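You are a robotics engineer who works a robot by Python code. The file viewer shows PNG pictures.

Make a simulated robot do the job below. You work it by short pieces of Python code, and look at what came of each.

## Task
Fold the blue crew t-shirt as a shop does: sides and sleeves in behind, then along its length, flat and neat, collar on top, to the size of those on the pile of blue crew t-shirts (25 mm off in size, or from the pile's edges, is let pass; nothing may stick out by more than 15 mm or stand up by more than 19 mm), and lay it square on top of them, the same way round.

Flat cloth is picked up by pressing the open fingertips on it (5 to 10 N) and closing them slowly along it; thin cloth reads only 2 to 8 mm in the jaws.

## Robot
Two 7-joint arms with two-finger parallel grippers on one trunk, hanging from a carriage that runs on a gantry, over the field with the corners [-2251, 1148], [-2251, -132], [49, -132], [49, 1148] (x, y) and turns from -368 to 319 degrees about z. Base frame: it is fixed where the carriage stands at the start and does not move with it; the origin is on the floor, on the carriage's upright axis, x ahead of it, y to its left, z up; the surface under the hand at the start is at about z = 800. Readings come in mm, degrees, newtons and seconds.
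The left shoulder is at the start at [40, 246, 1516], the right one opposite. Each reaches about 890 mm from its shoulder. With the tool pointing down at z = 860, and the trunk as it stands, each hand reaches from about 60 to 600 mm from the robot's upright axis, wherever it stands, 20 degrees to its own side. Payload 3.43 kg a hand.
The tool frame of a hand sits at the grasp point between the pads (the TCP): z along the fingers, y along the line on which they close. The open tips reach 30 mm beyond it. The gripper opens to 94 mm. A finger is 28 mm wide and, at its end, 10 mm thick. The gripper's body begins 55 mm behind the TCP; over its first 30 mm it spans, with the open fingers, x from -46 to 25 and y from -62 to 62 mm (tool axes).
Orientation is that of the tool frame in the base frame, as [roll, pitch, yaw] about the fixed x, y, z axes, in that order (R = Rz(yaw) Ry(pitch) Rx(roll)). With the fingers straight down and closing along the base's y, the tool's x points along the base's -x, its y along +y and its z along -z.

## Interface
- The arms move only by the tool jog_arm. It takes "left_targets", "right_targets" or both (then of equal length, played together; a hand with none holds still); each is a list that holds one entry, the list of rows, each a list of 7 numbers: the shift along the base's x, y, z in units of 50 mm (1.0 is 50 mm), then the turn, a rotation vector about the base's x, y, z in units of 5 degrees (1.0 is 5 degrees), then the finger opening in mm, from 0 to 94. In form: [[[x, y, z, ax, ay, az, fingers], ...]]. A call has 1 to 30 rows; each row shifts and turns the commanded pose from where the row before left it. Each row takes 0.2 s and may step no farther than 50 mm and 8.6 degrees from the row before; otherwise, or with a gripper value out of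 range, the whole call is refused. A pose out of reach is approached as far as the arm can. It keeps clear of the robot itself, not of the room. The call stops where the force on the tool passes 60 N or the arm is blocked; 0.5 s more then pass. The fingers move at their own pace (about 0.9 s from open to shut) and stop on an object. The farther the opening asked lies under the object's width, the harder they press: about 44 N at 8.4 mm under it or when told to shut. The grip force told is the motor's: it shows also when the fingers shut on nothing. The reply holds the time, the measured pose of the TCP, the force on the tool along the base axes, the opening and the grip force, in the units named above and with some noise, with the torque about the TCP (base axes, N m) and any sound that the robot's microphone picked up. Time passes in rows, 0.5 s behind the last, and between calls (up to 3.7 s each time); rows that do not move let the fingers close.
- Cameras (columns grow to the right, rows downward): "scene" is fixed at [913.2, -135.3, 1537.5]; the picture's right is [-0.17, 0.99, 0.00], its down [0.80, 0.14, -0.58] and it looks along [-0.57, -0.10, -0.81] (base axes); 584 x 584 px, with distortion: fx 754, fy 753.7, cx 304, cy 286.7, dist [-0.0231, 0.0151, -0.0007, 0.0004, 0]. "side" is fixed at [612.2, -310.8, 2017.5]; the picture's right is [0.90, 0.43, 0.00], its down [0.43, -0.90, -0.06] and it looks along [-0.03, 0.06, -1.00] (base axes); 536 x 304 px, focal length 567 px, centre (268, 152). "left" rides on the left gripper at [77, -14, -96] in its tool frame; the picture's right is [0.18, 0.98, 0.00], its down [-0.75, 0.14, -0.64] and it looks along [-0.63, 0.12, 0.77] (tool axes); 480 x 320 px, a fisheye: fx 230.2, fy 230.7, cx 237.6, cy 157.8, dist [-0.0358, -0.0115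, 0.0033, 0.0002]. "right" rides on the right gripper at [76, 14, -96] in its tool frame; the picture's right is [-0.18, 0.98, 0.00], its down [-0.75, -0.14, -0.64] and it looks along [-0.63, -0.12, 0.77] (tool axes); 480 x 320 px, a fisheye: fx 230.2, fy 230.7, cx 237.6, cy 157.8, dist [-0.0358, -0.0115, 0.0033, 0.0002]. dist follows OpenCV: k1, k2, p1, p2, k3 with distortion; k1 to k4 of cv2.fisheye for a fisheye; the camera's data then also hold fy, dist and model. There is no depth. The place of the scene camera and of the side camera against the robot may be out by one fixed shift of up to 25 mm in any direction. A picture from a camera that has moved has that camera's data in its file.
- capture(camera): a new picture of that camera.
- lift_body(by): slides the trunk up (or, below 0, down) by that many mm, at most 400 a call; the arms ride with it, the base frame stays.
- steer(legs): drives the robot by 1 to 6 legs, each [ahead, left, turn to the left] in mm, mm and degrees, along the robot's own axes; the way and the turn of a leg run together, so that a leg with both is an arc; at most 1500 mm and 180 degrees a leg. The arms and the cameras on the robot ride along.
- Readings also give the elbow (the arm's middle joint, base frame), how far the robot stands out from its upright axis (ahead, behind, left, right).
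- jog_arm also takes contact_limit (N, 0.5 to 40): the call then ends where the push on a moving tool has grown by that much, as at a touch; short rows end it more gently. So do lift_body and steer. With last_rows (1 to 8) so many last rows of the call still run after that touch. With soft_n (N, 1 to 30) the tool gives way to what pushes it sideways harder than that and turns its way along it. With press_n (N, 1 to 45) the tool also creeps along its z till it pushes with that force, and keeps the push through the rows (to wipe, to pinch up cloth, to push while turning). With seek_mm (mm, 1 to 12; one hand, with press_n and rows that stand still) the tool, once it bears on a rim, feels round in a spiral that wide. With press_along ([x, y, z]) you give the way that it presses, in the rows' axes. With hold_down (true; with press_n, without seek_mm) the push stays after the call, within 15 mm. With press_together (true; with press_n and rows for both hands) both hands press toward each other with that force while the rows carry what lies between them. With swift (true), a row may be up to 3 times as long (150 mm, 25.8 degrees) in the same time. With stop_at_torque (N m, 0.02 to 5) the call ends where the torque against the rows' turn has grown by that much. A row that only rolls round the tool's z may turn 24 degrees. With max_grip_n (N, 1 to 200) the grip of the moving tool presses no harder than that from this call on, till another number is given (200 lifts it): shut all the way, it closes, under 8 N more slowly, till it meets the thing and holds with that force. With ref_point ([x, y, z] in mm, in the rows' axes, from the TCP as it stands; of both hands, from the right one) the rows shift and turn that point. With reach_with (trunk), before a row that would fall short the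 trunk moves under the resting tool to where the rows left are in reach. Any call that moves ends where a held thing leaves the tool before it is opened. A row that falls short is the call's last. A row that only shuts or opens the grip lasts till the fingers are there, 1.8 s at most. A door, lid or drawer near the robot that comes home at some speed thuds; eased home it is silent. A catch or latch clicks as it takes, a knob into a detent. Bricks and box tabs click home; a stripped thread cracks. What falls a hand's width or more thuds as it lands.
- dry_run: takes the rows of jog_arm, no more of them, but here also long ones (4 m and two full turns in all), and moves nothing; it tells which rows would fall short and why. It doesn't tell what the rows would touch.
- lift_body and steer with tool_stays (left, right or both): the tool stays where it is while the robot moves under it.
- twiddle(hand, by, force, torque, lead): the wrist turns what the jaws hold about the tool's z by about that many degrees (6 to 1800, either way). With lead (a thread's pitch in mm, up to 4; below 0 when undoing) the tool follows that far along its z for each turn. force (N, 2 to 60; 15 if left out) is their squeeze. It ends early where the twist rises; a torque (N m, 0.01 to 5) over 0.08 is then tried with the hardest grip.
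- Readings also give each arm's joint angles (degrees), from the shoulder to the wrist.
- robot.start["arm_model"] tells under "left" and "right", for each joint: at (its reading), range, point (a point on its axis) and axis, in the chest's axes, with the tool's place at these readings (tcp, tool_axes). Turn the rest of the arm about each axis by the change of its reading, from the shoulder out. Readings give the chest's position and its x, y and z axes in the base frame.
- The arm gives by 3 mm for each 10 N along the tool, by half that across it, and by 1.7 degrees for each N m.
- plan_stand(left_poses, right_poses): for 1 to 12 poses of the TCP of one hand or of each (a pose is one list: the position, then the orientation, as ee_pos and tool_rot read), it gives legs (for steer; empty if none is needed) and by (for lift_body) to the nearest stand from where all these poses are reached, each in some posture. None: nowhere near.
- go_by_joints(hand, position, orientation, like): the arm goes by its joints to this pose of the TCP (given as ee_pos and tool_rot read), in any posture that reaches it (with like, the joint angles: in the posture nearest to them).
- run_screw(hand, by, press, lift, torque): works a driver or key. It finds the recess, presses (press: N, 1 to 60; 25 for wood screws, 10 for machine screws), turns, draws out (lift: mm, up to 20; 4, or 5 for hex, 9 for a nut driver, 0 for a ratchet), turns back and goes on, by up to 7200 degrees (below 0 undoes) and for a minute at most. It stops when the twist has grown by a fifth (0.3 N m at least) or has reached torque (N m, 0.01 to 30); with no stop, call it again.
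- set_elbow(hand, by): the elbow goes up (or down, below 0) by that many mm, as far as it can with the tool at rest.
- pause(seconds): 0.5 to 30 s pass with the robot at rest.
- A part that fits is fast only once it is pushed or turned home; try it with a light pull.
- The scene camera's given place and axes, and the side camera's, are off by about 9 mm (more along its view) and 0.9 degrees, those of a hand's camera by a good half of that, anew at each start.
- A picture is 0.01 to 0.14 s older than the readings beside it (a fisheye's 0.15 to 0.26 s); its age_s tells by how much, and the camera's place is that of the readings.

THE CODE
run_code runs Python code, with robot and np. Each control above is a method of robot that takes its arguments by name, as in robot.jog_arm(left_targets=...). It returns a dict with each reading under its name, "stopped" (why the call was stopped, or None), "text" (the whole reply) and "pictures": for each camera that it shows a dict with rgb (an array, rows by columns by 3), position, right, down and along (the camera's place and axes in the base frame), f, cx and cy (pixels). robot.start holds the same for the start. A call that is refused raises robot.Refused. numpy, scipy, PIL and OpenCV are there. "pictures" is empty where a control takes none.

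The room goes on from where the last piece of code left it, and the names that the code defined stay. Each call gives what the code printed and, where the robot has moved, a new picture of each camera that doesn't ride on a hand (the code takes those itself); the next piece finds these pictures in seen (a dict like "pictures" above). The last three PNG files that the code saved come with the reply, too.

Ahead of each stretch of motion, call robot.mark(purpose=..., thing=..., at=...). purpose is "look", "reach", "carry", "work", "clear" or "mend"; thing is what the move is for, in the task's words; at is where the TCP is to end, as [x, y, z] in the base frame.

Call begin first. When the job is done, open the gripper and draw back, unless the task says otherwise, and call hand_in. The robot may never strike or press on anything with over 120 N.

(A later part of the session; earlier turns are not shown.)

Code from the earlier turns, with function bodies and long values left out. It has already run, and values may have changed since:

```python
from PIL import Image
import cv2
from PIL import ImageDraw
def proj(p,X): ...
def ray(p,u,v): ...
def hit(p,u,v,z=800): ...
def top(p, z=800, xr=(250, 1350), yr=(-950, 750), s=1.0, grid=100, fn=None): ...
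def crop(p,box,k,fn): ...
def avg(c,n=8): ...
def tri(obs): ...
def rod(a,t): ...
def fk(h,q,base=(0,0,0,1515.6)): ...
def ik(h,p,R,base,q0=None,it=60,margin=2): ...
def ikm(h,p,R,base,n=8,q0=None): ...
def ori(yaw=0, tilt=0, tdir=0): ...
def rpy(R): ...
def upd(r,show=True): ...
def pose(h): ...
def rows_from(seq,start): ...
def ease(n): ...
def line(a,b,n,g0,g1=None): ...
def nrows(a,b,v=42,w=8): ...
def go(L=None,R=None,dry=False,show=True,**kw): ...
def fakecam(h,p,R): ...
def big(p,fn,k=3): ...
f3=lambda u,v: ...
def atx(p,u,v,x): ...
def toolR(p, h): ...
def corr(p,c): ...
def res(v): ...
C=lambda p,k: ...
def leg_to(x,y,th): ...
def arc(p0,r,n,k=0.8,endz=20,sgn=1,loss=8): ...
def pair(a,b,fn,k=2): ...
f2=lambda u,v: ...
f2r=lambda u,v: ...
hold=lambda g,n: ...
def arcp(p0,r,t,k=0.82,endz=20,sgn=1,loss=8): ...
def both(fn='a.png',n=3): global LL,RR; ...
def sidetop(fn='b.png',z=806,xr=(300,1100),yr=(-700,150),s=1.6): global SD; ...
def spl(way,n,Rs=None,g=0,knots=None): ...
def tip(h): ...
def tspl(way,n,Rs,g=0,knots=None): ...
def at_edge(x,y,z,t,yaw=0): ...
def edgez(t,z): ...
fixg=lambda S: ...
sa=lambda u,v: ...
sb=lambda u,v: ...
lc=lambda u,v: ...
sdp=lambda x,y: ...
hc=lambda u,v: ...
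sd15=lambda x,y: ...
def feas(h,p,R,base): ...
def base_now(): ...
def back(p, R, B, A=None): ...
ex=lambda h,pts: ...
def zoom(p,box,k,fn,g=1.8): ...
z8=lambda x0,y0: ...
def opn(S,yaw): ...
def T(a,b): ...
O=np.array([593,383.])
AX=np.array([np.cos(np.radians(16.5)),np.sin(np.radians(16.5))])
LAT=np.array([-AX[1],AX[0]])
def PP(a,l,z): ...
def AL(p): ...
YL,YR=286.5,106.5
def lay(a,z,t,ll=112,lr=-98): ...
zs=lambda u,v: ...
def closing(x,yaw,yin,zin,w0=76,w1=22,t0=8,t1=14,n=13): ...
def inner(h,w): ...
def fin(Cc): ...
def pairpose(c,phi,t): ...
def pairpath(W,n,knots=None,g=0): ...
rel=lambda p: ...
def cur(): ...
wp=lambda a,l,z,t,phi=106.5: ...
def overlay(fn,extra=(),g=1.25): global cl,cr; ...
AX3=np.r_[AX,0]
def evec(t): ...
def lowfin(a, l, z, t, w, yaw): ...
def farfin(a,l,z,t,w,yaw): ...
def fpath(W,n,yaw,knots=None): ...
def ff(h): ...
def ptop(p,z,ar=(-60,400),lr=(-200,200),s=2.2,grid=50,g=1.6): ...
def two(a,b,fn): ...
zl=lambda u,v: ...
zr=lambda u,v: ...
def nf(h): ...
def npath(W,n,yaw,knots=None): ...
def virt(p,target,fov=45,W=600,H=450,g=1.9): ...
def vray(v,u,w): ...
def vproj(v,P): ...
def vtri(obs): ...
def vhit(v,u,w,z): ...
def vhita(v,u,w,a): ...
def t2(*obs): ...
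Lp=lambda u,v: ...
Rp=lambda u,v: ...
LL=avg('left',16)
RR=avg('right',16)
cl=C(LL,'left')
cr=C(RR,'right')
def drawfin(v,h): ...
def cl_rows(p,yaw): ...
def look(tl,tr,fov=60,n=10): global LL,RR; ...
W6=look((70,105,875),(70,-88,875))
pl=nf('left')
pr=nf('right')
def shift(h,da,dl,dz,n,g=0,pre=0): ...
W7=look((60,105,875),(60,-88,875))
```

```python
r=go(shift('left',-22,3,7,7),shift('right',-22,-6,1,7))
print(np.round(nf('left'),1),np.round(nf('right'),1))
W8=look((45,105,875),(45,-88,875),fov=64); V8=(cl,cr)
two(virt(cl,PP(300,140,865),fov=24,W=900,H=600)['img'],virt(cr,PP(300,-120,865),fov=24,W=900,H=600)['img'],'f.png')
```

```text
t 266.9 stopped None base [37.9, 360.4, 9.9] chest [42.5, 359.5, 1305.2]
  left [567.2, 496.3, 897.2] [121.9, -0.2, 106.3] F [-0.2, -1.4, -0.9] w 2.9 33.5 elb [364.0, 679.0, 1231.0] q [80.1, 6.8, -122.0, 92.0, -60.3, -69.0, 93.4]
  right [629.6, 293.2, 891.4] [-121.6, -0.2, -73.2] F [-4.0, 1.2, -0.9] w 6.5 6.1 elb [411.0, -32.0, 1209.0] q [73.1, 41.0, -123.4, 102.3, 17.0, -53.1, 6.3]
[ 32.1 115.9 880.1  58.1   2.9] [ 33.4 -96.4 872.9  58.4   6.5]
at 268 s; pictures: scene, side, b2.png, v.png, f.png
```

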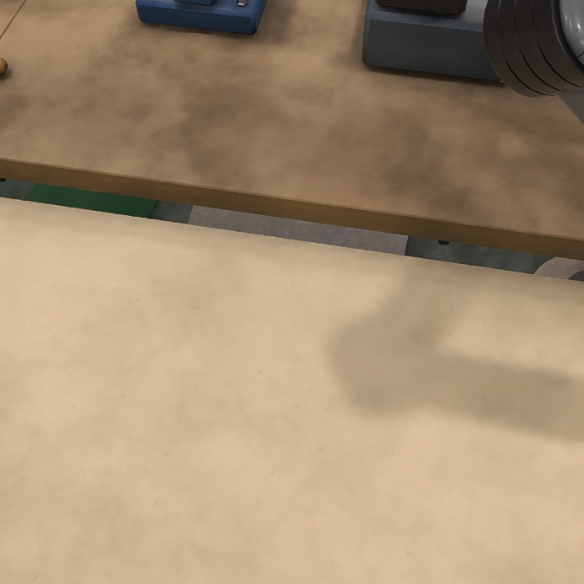

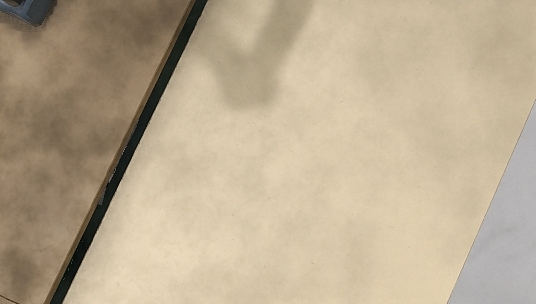

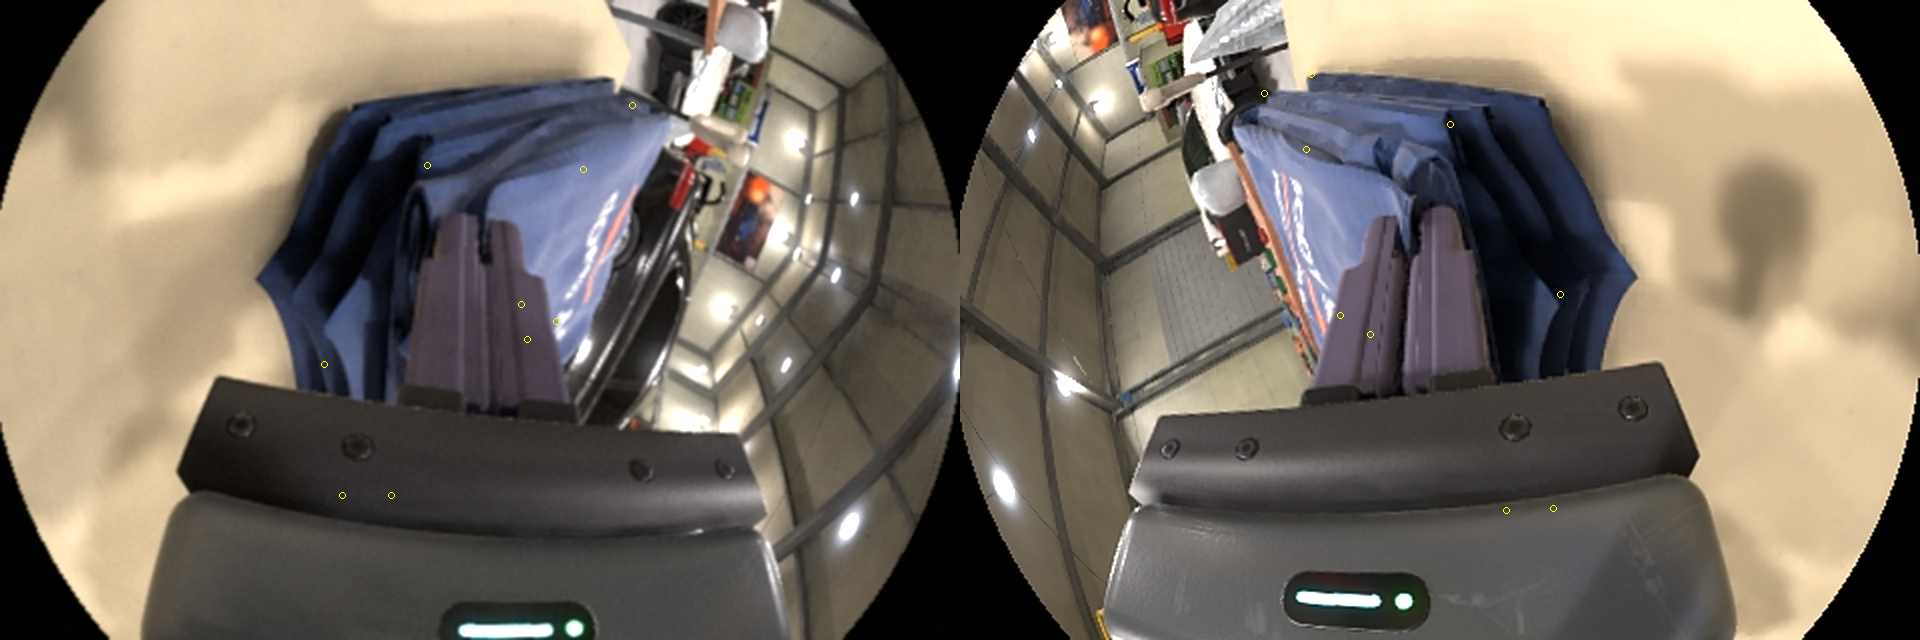

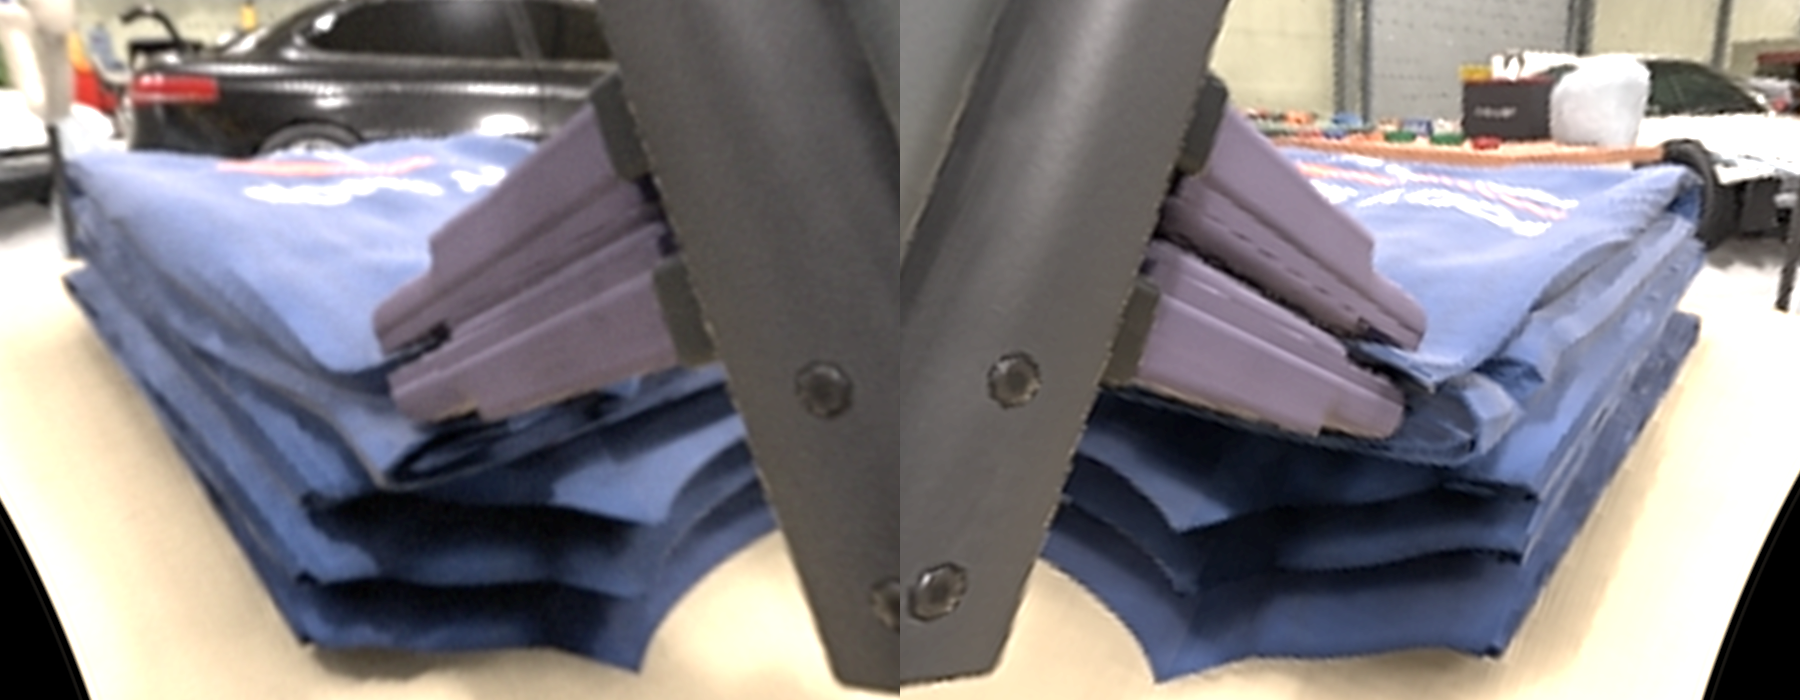

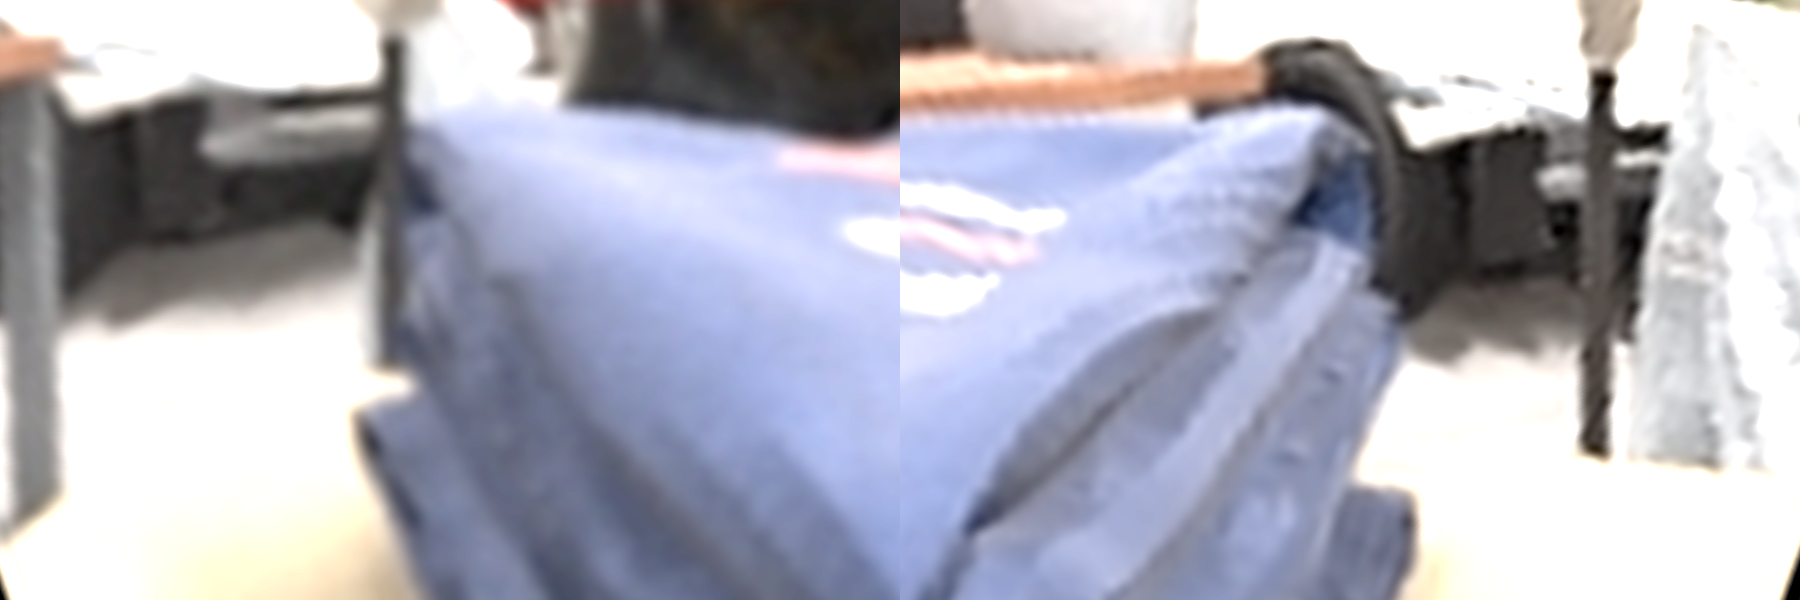

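```python
a,b=W8
for z in (852,858,864): print(z,'hem L',vhit(a,385,485,z),vhit(a,560,440,z),vhit(a,700,395,z),'hem R',vhit(b,570,462,z),vhit(b,350,440,z),'pile sh L',vhit(a,322,505,z),'pile sh R',vhit(b,632,492,z))
for z in (872,878,884): print(z,'sh L',vhit(a,350,372,z),'sh R',vhit(b,530,392,z),'R Z',vhit(b,640,385,z-8))
a0,b0=W7
for z in (852,858,864): print('before',z,vhit(a0,470,542,z),vhit(a0,700,460,z),vhit(b0,540,478,z),vhit(b0,350,490,z))
a0,b0=W6
for z in (852,858,864): print('before2',z,vhit(a0,430,530,z),vhit(a0,700,485,z),vhit(b0,570,478,z),vhit(b0,300,480,z))
```

```text
852 hem L [ 34. 130. 852.] [ 28.  84. 852.] [ 25.  33. 852.] hem R [  50. -117.  852.] [ 31. -68. 852.] pile sh L [ 35. 144. 852.] pile sh R [  45. -134.  852.]
858 hem L [ 26. 134. 858.] [ 20.  92. 858.] [ 18.  45. 858.] hem R [  39. -122.  858.] [ 22. -76. 858.] pile sh L [ 26. 148. 858.] pile sh R [  35. -137.  858.]
864 hem L [ 17. 139. 864.] [ 12. 100. 864.] [ 10.  56. 864.] hem R [  29. -126.  864.] [ 13. -84. 864.] pile sh L [ 18. 152. 864.] pile sh R [  24. -140.  864.]
872 sh L [ 53. 128. 872.] sh R [  39. -112.  872.] R Z [  75. -124.  864.]
878 sh L [ 40. 134. 878.] sh R [  25. -119.  878.] R Z [  60. -129.  870.]
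884 sh L [ 27. 140. 884.] sh R [  12. -125.  884.] R Z [  45. -133.  876.]
before 852 [ 30. 122. 852.] [ 26.  65. 852.] [  60. -109.  852.] [ 36. -81. 852.]
before 858 [ 23. 127. 858.] [ 19.  74. 858.] [  50. -114.  858.] [ 28. -87. 858.]
before 864 [ 16. 133. 864.] [ 12.  84. 864.] [  41. -119.  864.] [ 20. -94. 864.]
before2 852 [ 51. 124. 852.] [ 32.  74. 852.] [  76. -112.  852.] [ 47. -69. 852.]
before2 858 [ 44. 129. 858.] [ 26.  83. 858.] [  66. -116.  858.] [ 40. -76. 858.]
before2 864 [ 37. 134. 864.] [ 21.  91. 864.] [  57. -120.  864.] [ 32. -84. 864.]
at 268 s; pictures: none, as the robot has not moved
```

```python
pl=nf('left'); pr=nf('right')
def rel_rows(p,yaw,dl):
    o=[lowfin(p[0],p[1],p[2]+0.5,58,w,yaw) for w in (14,24,32,32,32)]
    return o+npath([[p[0],p[1],p[2]+0.5,58,32],[p[0]-22,p[1]+dl*0.3,p[2]+4,58,36],[p[0]-50,p[1]+dl,p[2]+22,56,50]],8,yaw)
Lb=rel_rows(pl,YL,14); Rb=rel_rows(pr,YR,-14)
r=go(Lb,Rb,dry=True)
if 'every row' in r['text']:
    robot.mark(purpose='clear',thing='folded t-shirt on the pile',at=[float(v) for v in Lb[-1][0].round()])
    r=go(Lb,Rb)
    W9=look((60,85,872),(60,-70,872),fov=58); V9=(cl,cr)
```

```text
every row is in reach
t 275.8 stopped None base [37.9, 360.4, 9.9] chest [42.4, 359.4, 1304.8]
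  left [529.6, 499.8, 938.9] [123.9, 0.1, 106.5] F [-1.0, -0.7, -1.0] w 50.8 0.0 elb [315.0, 734.0, 1151.0] q [62.5, 18.2, -92.0, 102.2, -82.4, -83.8, 87.4]
  right [598.2, 268.7, 932.3] [-123.9, 0.1, -73.5] F [-4.4, 0.2, -1.3] w 50.8 0.1 elb [392.0, -74.0, 1235.0] q [77.2, 49.6, -122.2, 114.6, 10.8, -56.2, 7.1]
at 276 s; pictures: scene, side, b2.png, v.png
```

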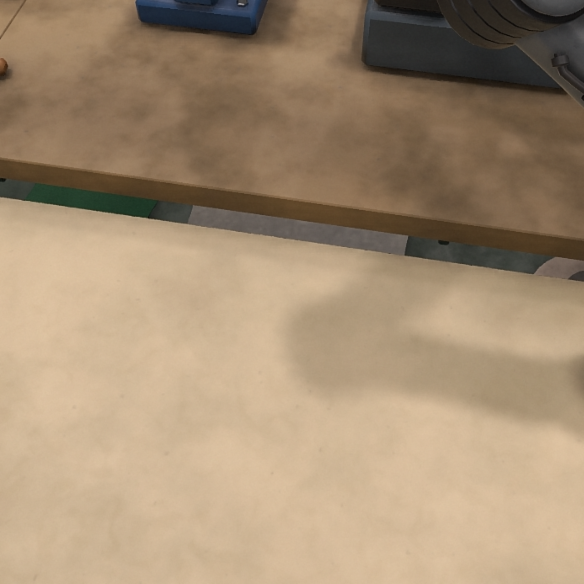

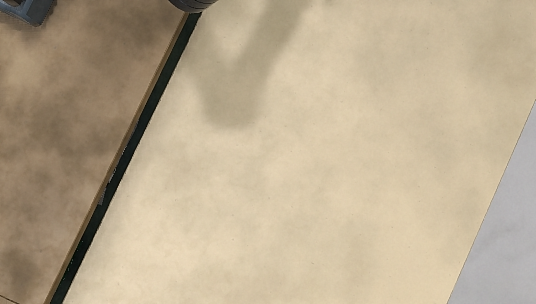

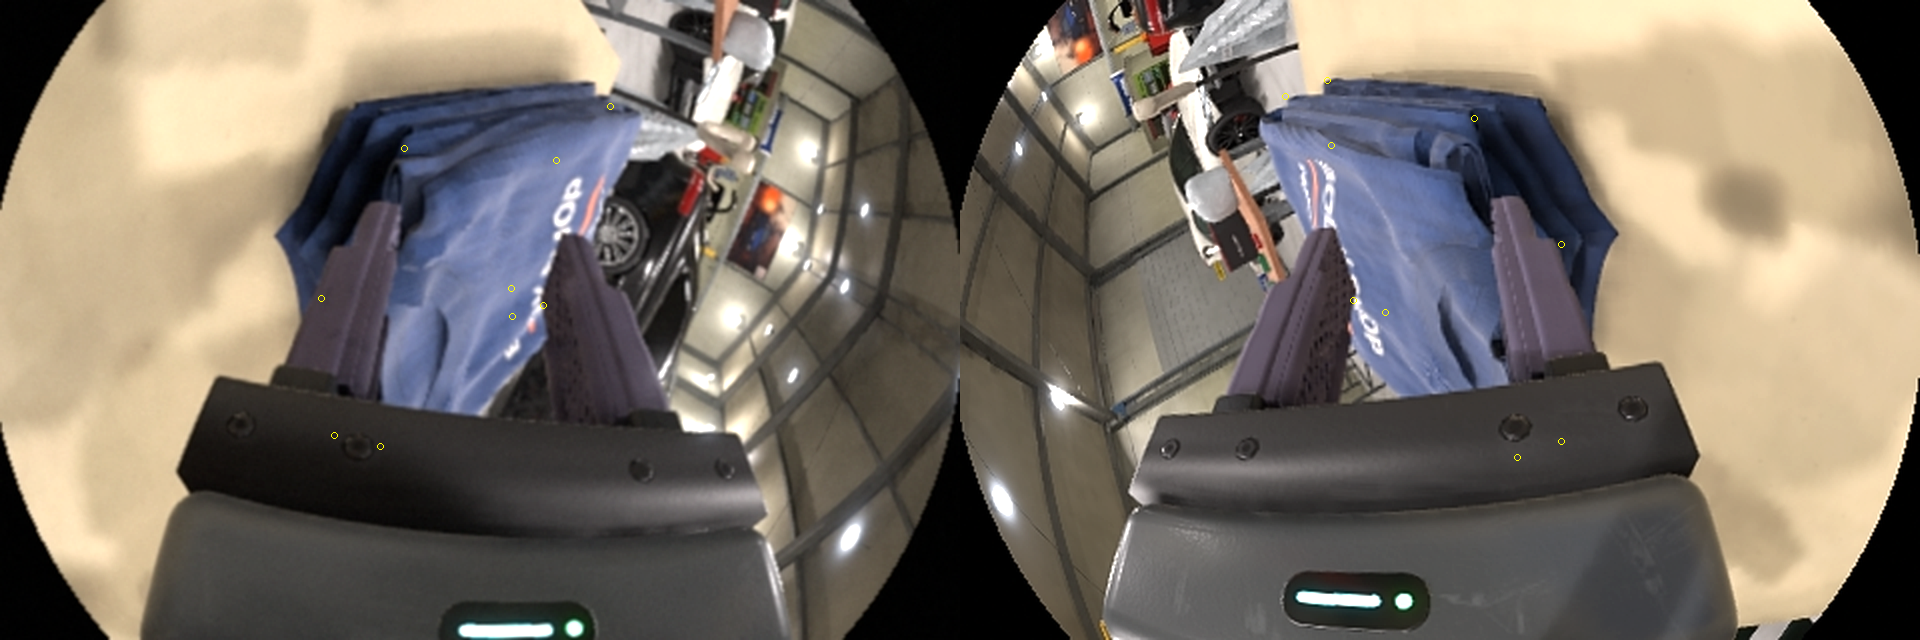

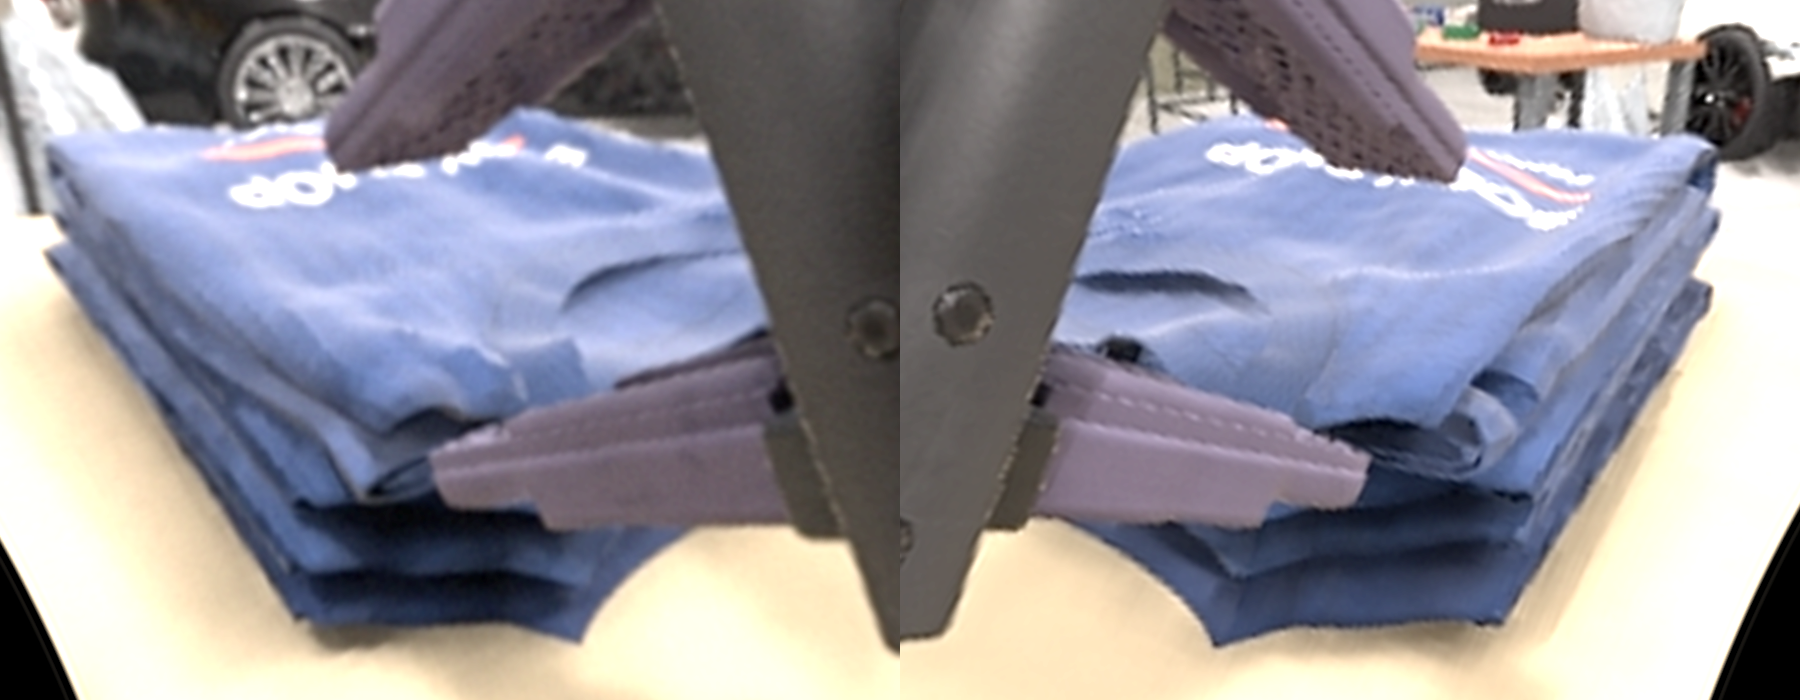

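```python
LAT3=np.r_[LAT,0]
def rollin(R,deg): return rod(AX3,np.radians(deg))@R
RLm=rollin(ori(YL,38,16.5),-5); RRm=rollin(ori(YR,38,16.5),5); RLe=rollin(ori(YL,28,16.5),-9); RRe=rollin(ori(YR,28,16.5),9)
print((RLe[:,2]@LAT3).round(2),(RRe[:,2]@LAT3).round(2))
Lb=tspl([tip('left'),PP(60,150,990)],8,[pose('left')[1],RLm],g=[51,94]); Rb=tspl([tip('right'),PP(60,-135,990)],8,[pose('right')[1],RRm],g=[51,94])
r=go(Lb,Rb,dry=True)
if 'every row' in r['text']:
    robot.mark(purpose='clear',thing='folded t-shirt on the pile',at=[float(v) for v in Lb[-1][0].round()])
    r=go(Lb,Rb)
    LL=avg('left',14); RR=avg('right',14); overlay('b2.png'); V10=(cl,cr)
    two(ptop(cl,878),ptop(cr,878),'t.png')
```

```text
-0.14 0.14
every row is in reach
t 277.8 stopped None base [37.9, 360.4, 9.9] chest [42.3, 359.4, 1305.4]
  left [589.7, 540.0, 1014.3] [142.0, 4.8, 106.8] F [-1.4, 0.5, 0.4] w 94.0 0.1 elb [323.0, 781.0, 1232.0] q [76.1, 26.1, -83.6, 99.9, -77.5, -48.4, 73.9]
  right [671.6, 264.1, 1013.6] [-142.2, 5.1, -73.8] F [-3.8, 0.2, -0.3] w 91.4 0.1 elb [409.0, -61.0, 1286.0] q [86.7, 47.9, -99.3, 103.2, -47.6, -28.6, 41.0]
at 278 s; pictures: scene, side, b2.png, t.png
```

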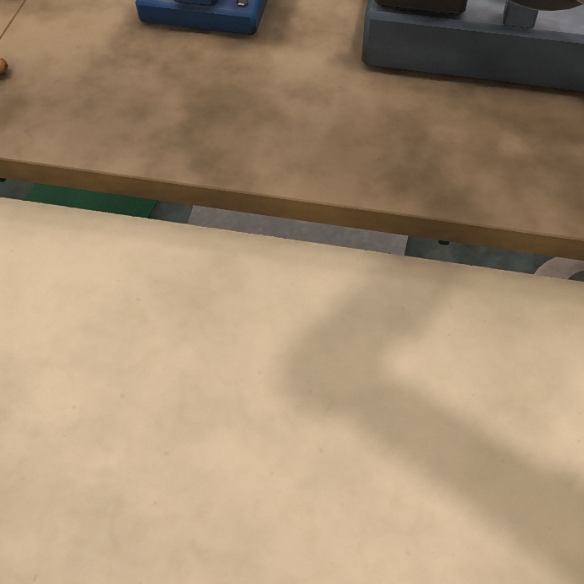

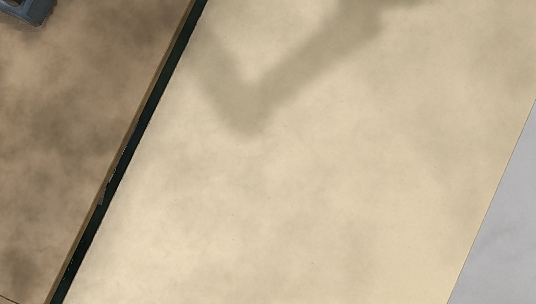

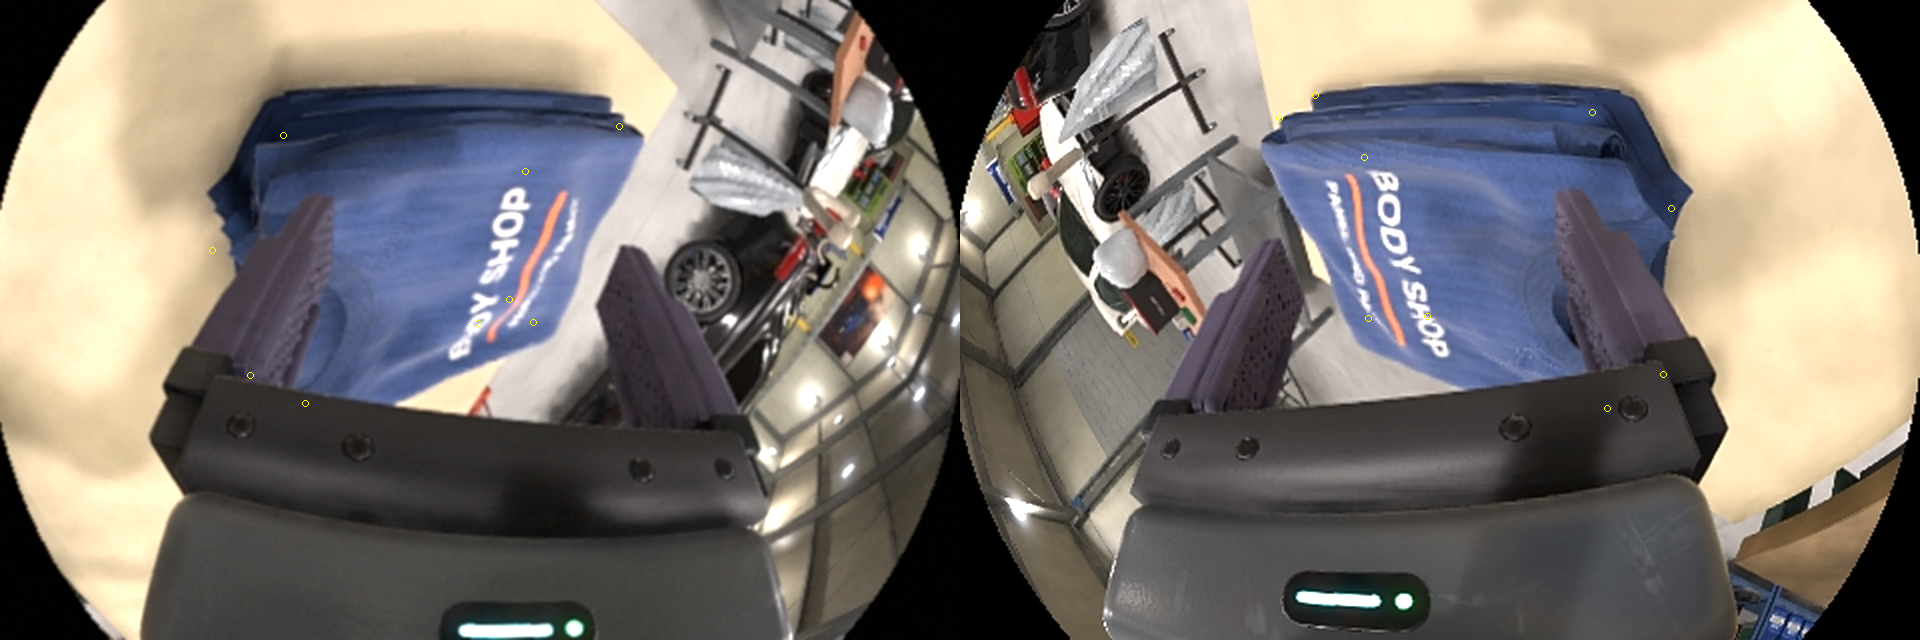

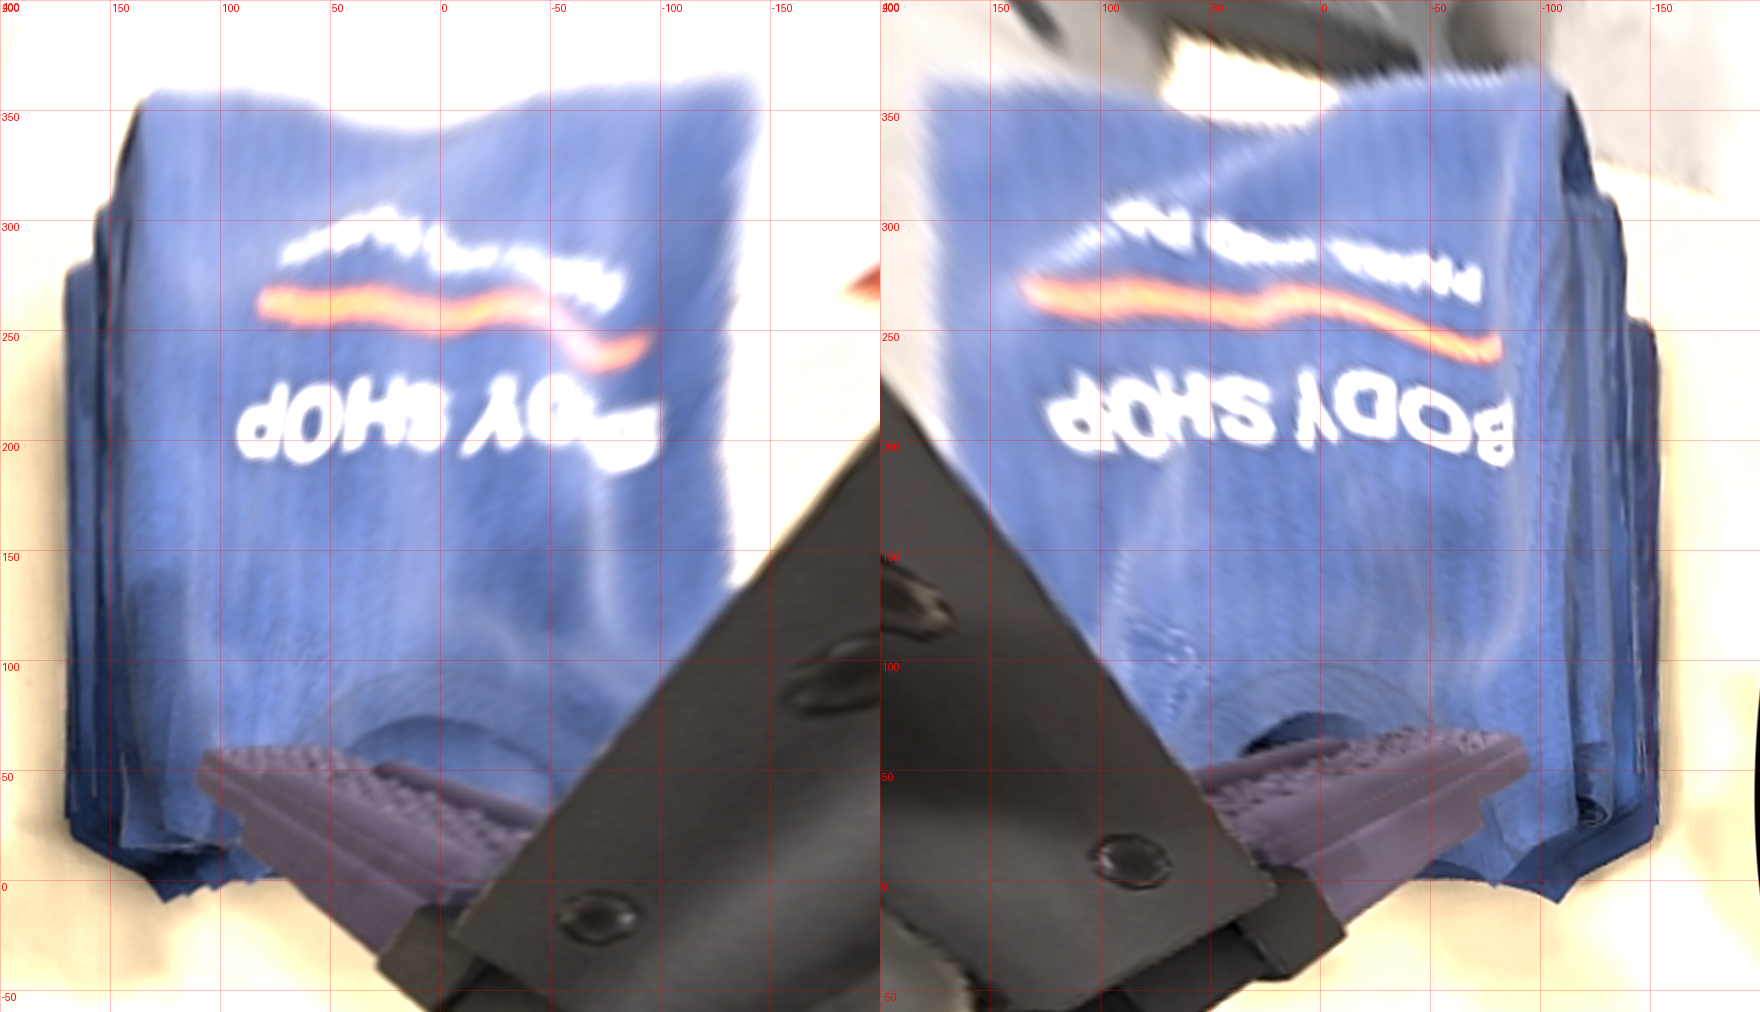

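```python
RLe=rollin(ori(YL,28,16.5),-15); RRe=rollin(ori(YR,28,16.5),15)
Lb=tspl([tip('left'),PP(150,135,1075)],7,[pose('left')[1],RLe],g=94); Rb=tspl([tip('right'),PP(150,-120,1075)],7,[pose('right')[1],RRe],g=94)
r=go(Lb,Rb,dry=True)
if 'every row' in r['text']:
    robot.mark(purpose='clear',thing='folded t-shirt on the pile',at=[float(v) for v in Lb[-1][0].round()])
    r=go(Lb,Rb)
    LL=avg('left',16); RR=avg('right',16); overlay('b2.png'); V11=(cl,cr)
    two(ptop(cl,878),ptop(cr,878),'t.png')
```

```text
every row is in reach
t 279.6 stopped None base [37.9, 360.4, 9.9] chest [42.3, 359.3, 1306.0]
  left [682.2, 557.3, 1100.7] [151.8, 15.1, 106.2] F [-0.9, -2.0, -1.0] w 94.0 0.0 elb [337.0, 773.0, 1287.0] q [85.3, 24.1, -77.2, 77.9, -71.7, -22.9, 56.7]
  right [758.7, 299.7, 1100.7] [-152.0, 15.1, -73.3] F [-3.6, 1.0, -1.5] w 91.4 0.1 elb [445.0, 13.0, 1327.0] q [94.4, 34.1, -93.6, 72.9, -58.7, 0.3, 36.8]
at 280 s; pictures: scene, side, b2.png, t.png
```

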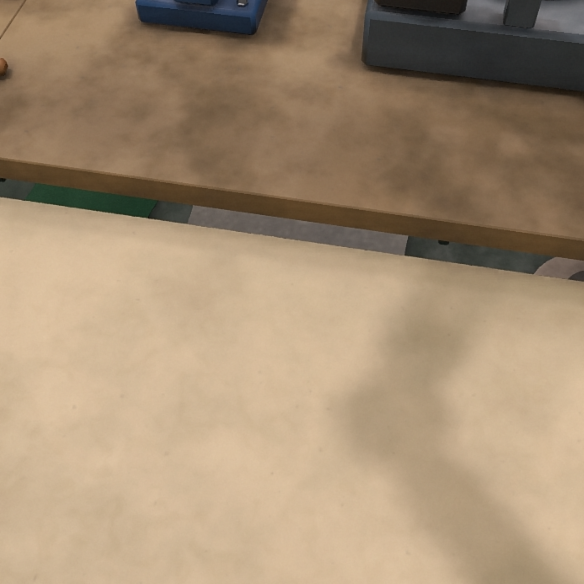

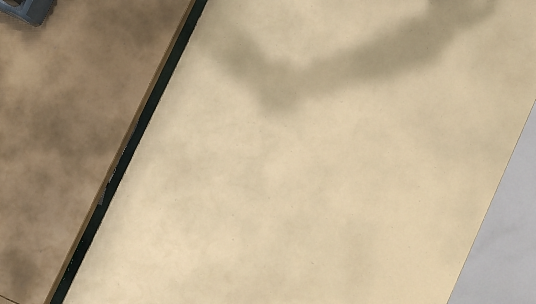

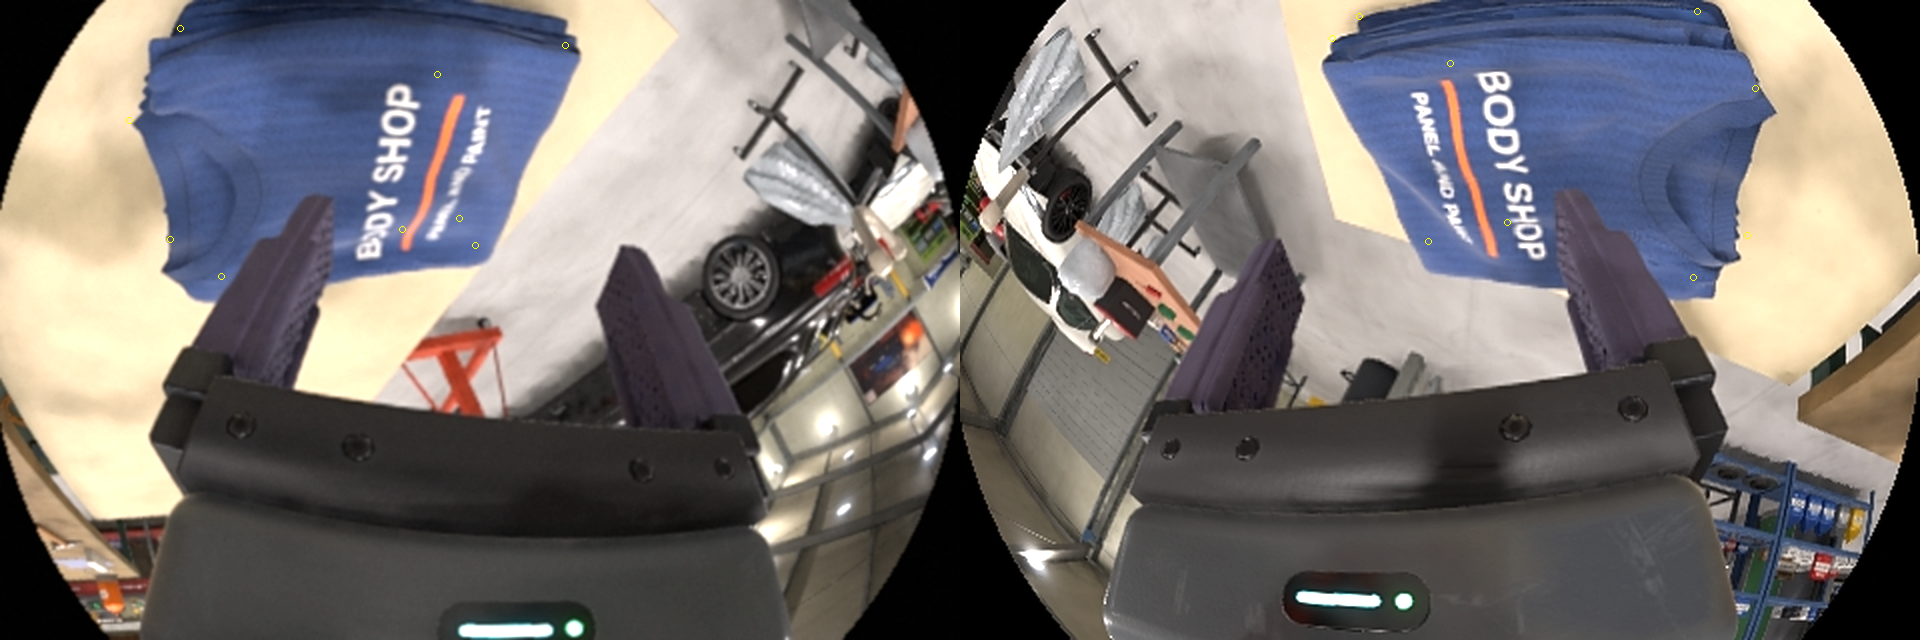

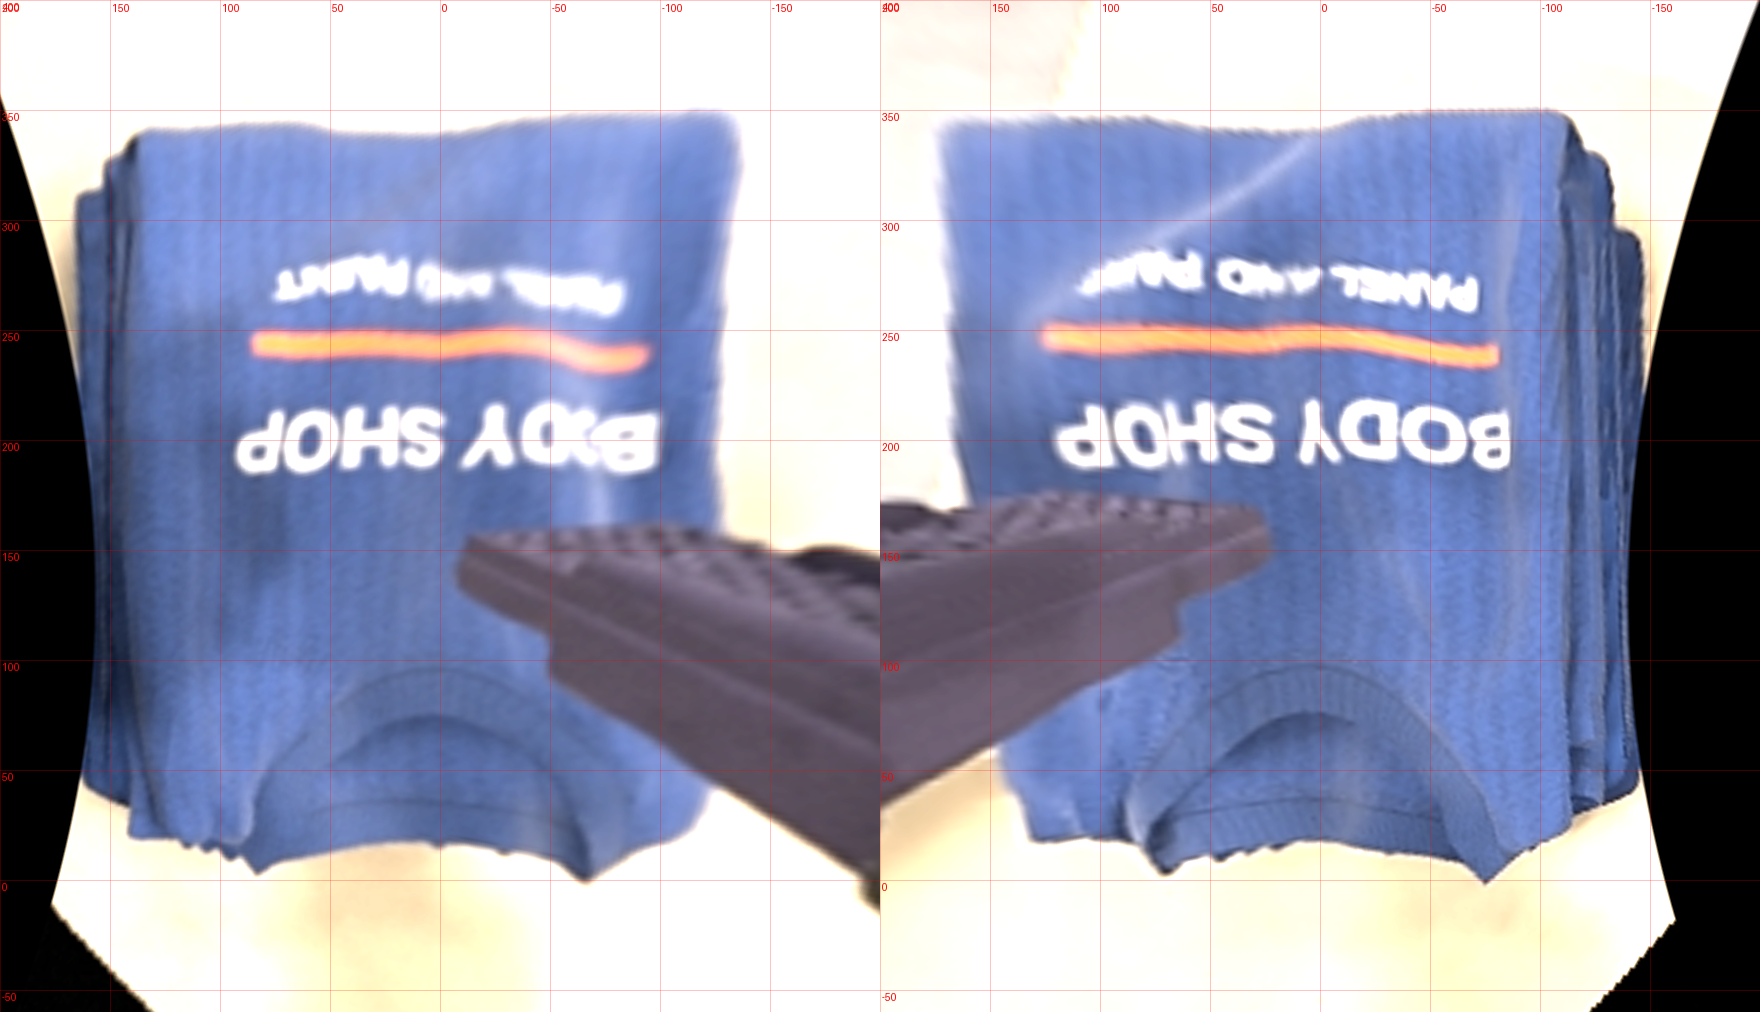

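```python
def avgf(c,n):
    ps=[robot.capture(camera=c)['pictures'][c] for i in range(n)]
    p=dict(ps[-1]); p['rgb']=np.mean([q['rgb'].astype(np.float32) for q in ps],0).astype(np.float32); return C(p,c)
HL=avgf('left',40); HR=avgf('right',40)
ar=(-20,370); lr=(-150,165)
A_,L_=np.meshgrid(np.arange(ar[1],ar[0],-1.),np.arange(lr[1],lr[0],-1.),indexing='ij')
X_=O[0]+A_*AX[0]+L_*LAT[0]; Y_=O[1]+A_*AX[1]+L_*LAT[1]
def orth(p,Zm):
    uv=proj(p,np.stack([X_,Y_,Zm+0*X_],-1)).astype(np.float32)
    return cv2.remap(np.ascontiguousarray(p['rgb']).astype(np.float32),uv[...,0],uv[...,1],cv2.INTER_CUBIC)
def feat(im):
    g=np.log(im.mean(2).clip(1)+5); f=cv2.GaussianBlur(g,(0,0),1.0)-cv2.GaussianBlur(g,(0,0),4); return f
def ncc(a,b,s=7):
    G=lambda x:cv2.GaussianBlur(x,(0,0),s); return G(a*b)/np.sqrt(G(a*a)*G(b*b)+1e-12)
zs_=np.arange(855,925,1.5); views=[HL,HR,V10[0],V10[1]]
S={k:[] for k in ((0,1),(0,2),(1,3),(2,3))}
for z in zs_:
    F=[feat(orth(v,z)) for v in views]
    for k in S: S[k].append(ncc(F[k[0]],F[k[1]]))
S={k:np.array(v) for k,v in S.items()}
import matplotlib; matplotlib.use('Agg'); import matplotlib.pyplot as plt
fig,axs=plt.subplots(1,4,figsize=(20,6.5))
for ax_,(nm,s) in zip(axs,[('LR',S[(0,1)]),('LL',S[(0,2)]),('RR',S[(1,3)]),('all',sum(S.values())/4)]):
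    H=zs_[s.argmax(0)]; H=np.where(s.max(0)>(0.45 if nm!='all' else 0.3),H,np.nan)
    m=ax_.imshow(H,extent=(lr[1],lr[0],ar[0],ar[1]),vmin=860,vmax=912,cmap='turbo'); ax_.set_title(nm)
plt.colorbar(m); plt.tight_layout(); plt.savefig('h.png',dpi=90)
print([AL(v['position']).round() for v in views])
```

```text
Traceback (most recent call last):
  File "code110", line 22, in <module>
    import matplotlib; matplotlib.use('Agg'); import matplotlib.pyplot as plt
    ^^^^^^^^^^^^^^^^^
ModuleNotFoundError: No module named 'matplotlib'
at 280 s; pictures: none, as the robot has not moved
```

```python
def hm(H,lo=860,hi=912,k=1.5):
    c=cv2.applyColorMap(np.clip((np.nan_to_num(H,nan=lo)-lo)/(hi-lo)*255,0,255).astype(np.uint8),cv2.COLORMAP_TURBO)[...,::-1].copy(); c[np.isnan(H)]=0
    I=Image.fromarray(c).resize((int(H.shape[1]*k),int(H.shape[0]*k))); d=ImageDraw.Draw(I)
    for a in range(20,350,40):
        for l in range(-100,141,40):
            v=H[ar[1]-a,lr[1]-l]
            if not np.isnan(v): d.text(((lr[1]-l)*k-8,(ar[1]-a)*k-5),'%d'%v,fill=(255,255,255))
    return I
ims=[]
for nm,s in [('LR',S[(0,1)]),('LL',S[(0,2)]),('RR',S[(1,3)]),('all',sum(S.values())/4)]:
    H=zs_[s.argmax(0)]; H=np.where(s.max(0)>(0.45 if nm!='all' else 0.3),H,np.nan); ims.append(hm(H))
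im=Image.new('RGB',(ims[0].width*4,ims[0].height))
for i,I in enumerate(ims): im.paste(I,(i*I.width,0))
im.save('h.png'); print([AL(v['position']).round() for v in views])
f=lambda v:Image.fromarray(np.clip(128+feat(orth(v,885.))*2500,0,255).astype(np.uint8)).resize((788,975))
two(f(HL).convert('RGB'),f(HR).convert('RGB'),'f.png')
```

```text
[array([  73.,  239., 1158.]), array([  70., -224., 1159.]), array([ -34.,  236., 1076.]), array([ -38., -220., 1076.])]
at 280 s; pictures: h.png, f.png
```

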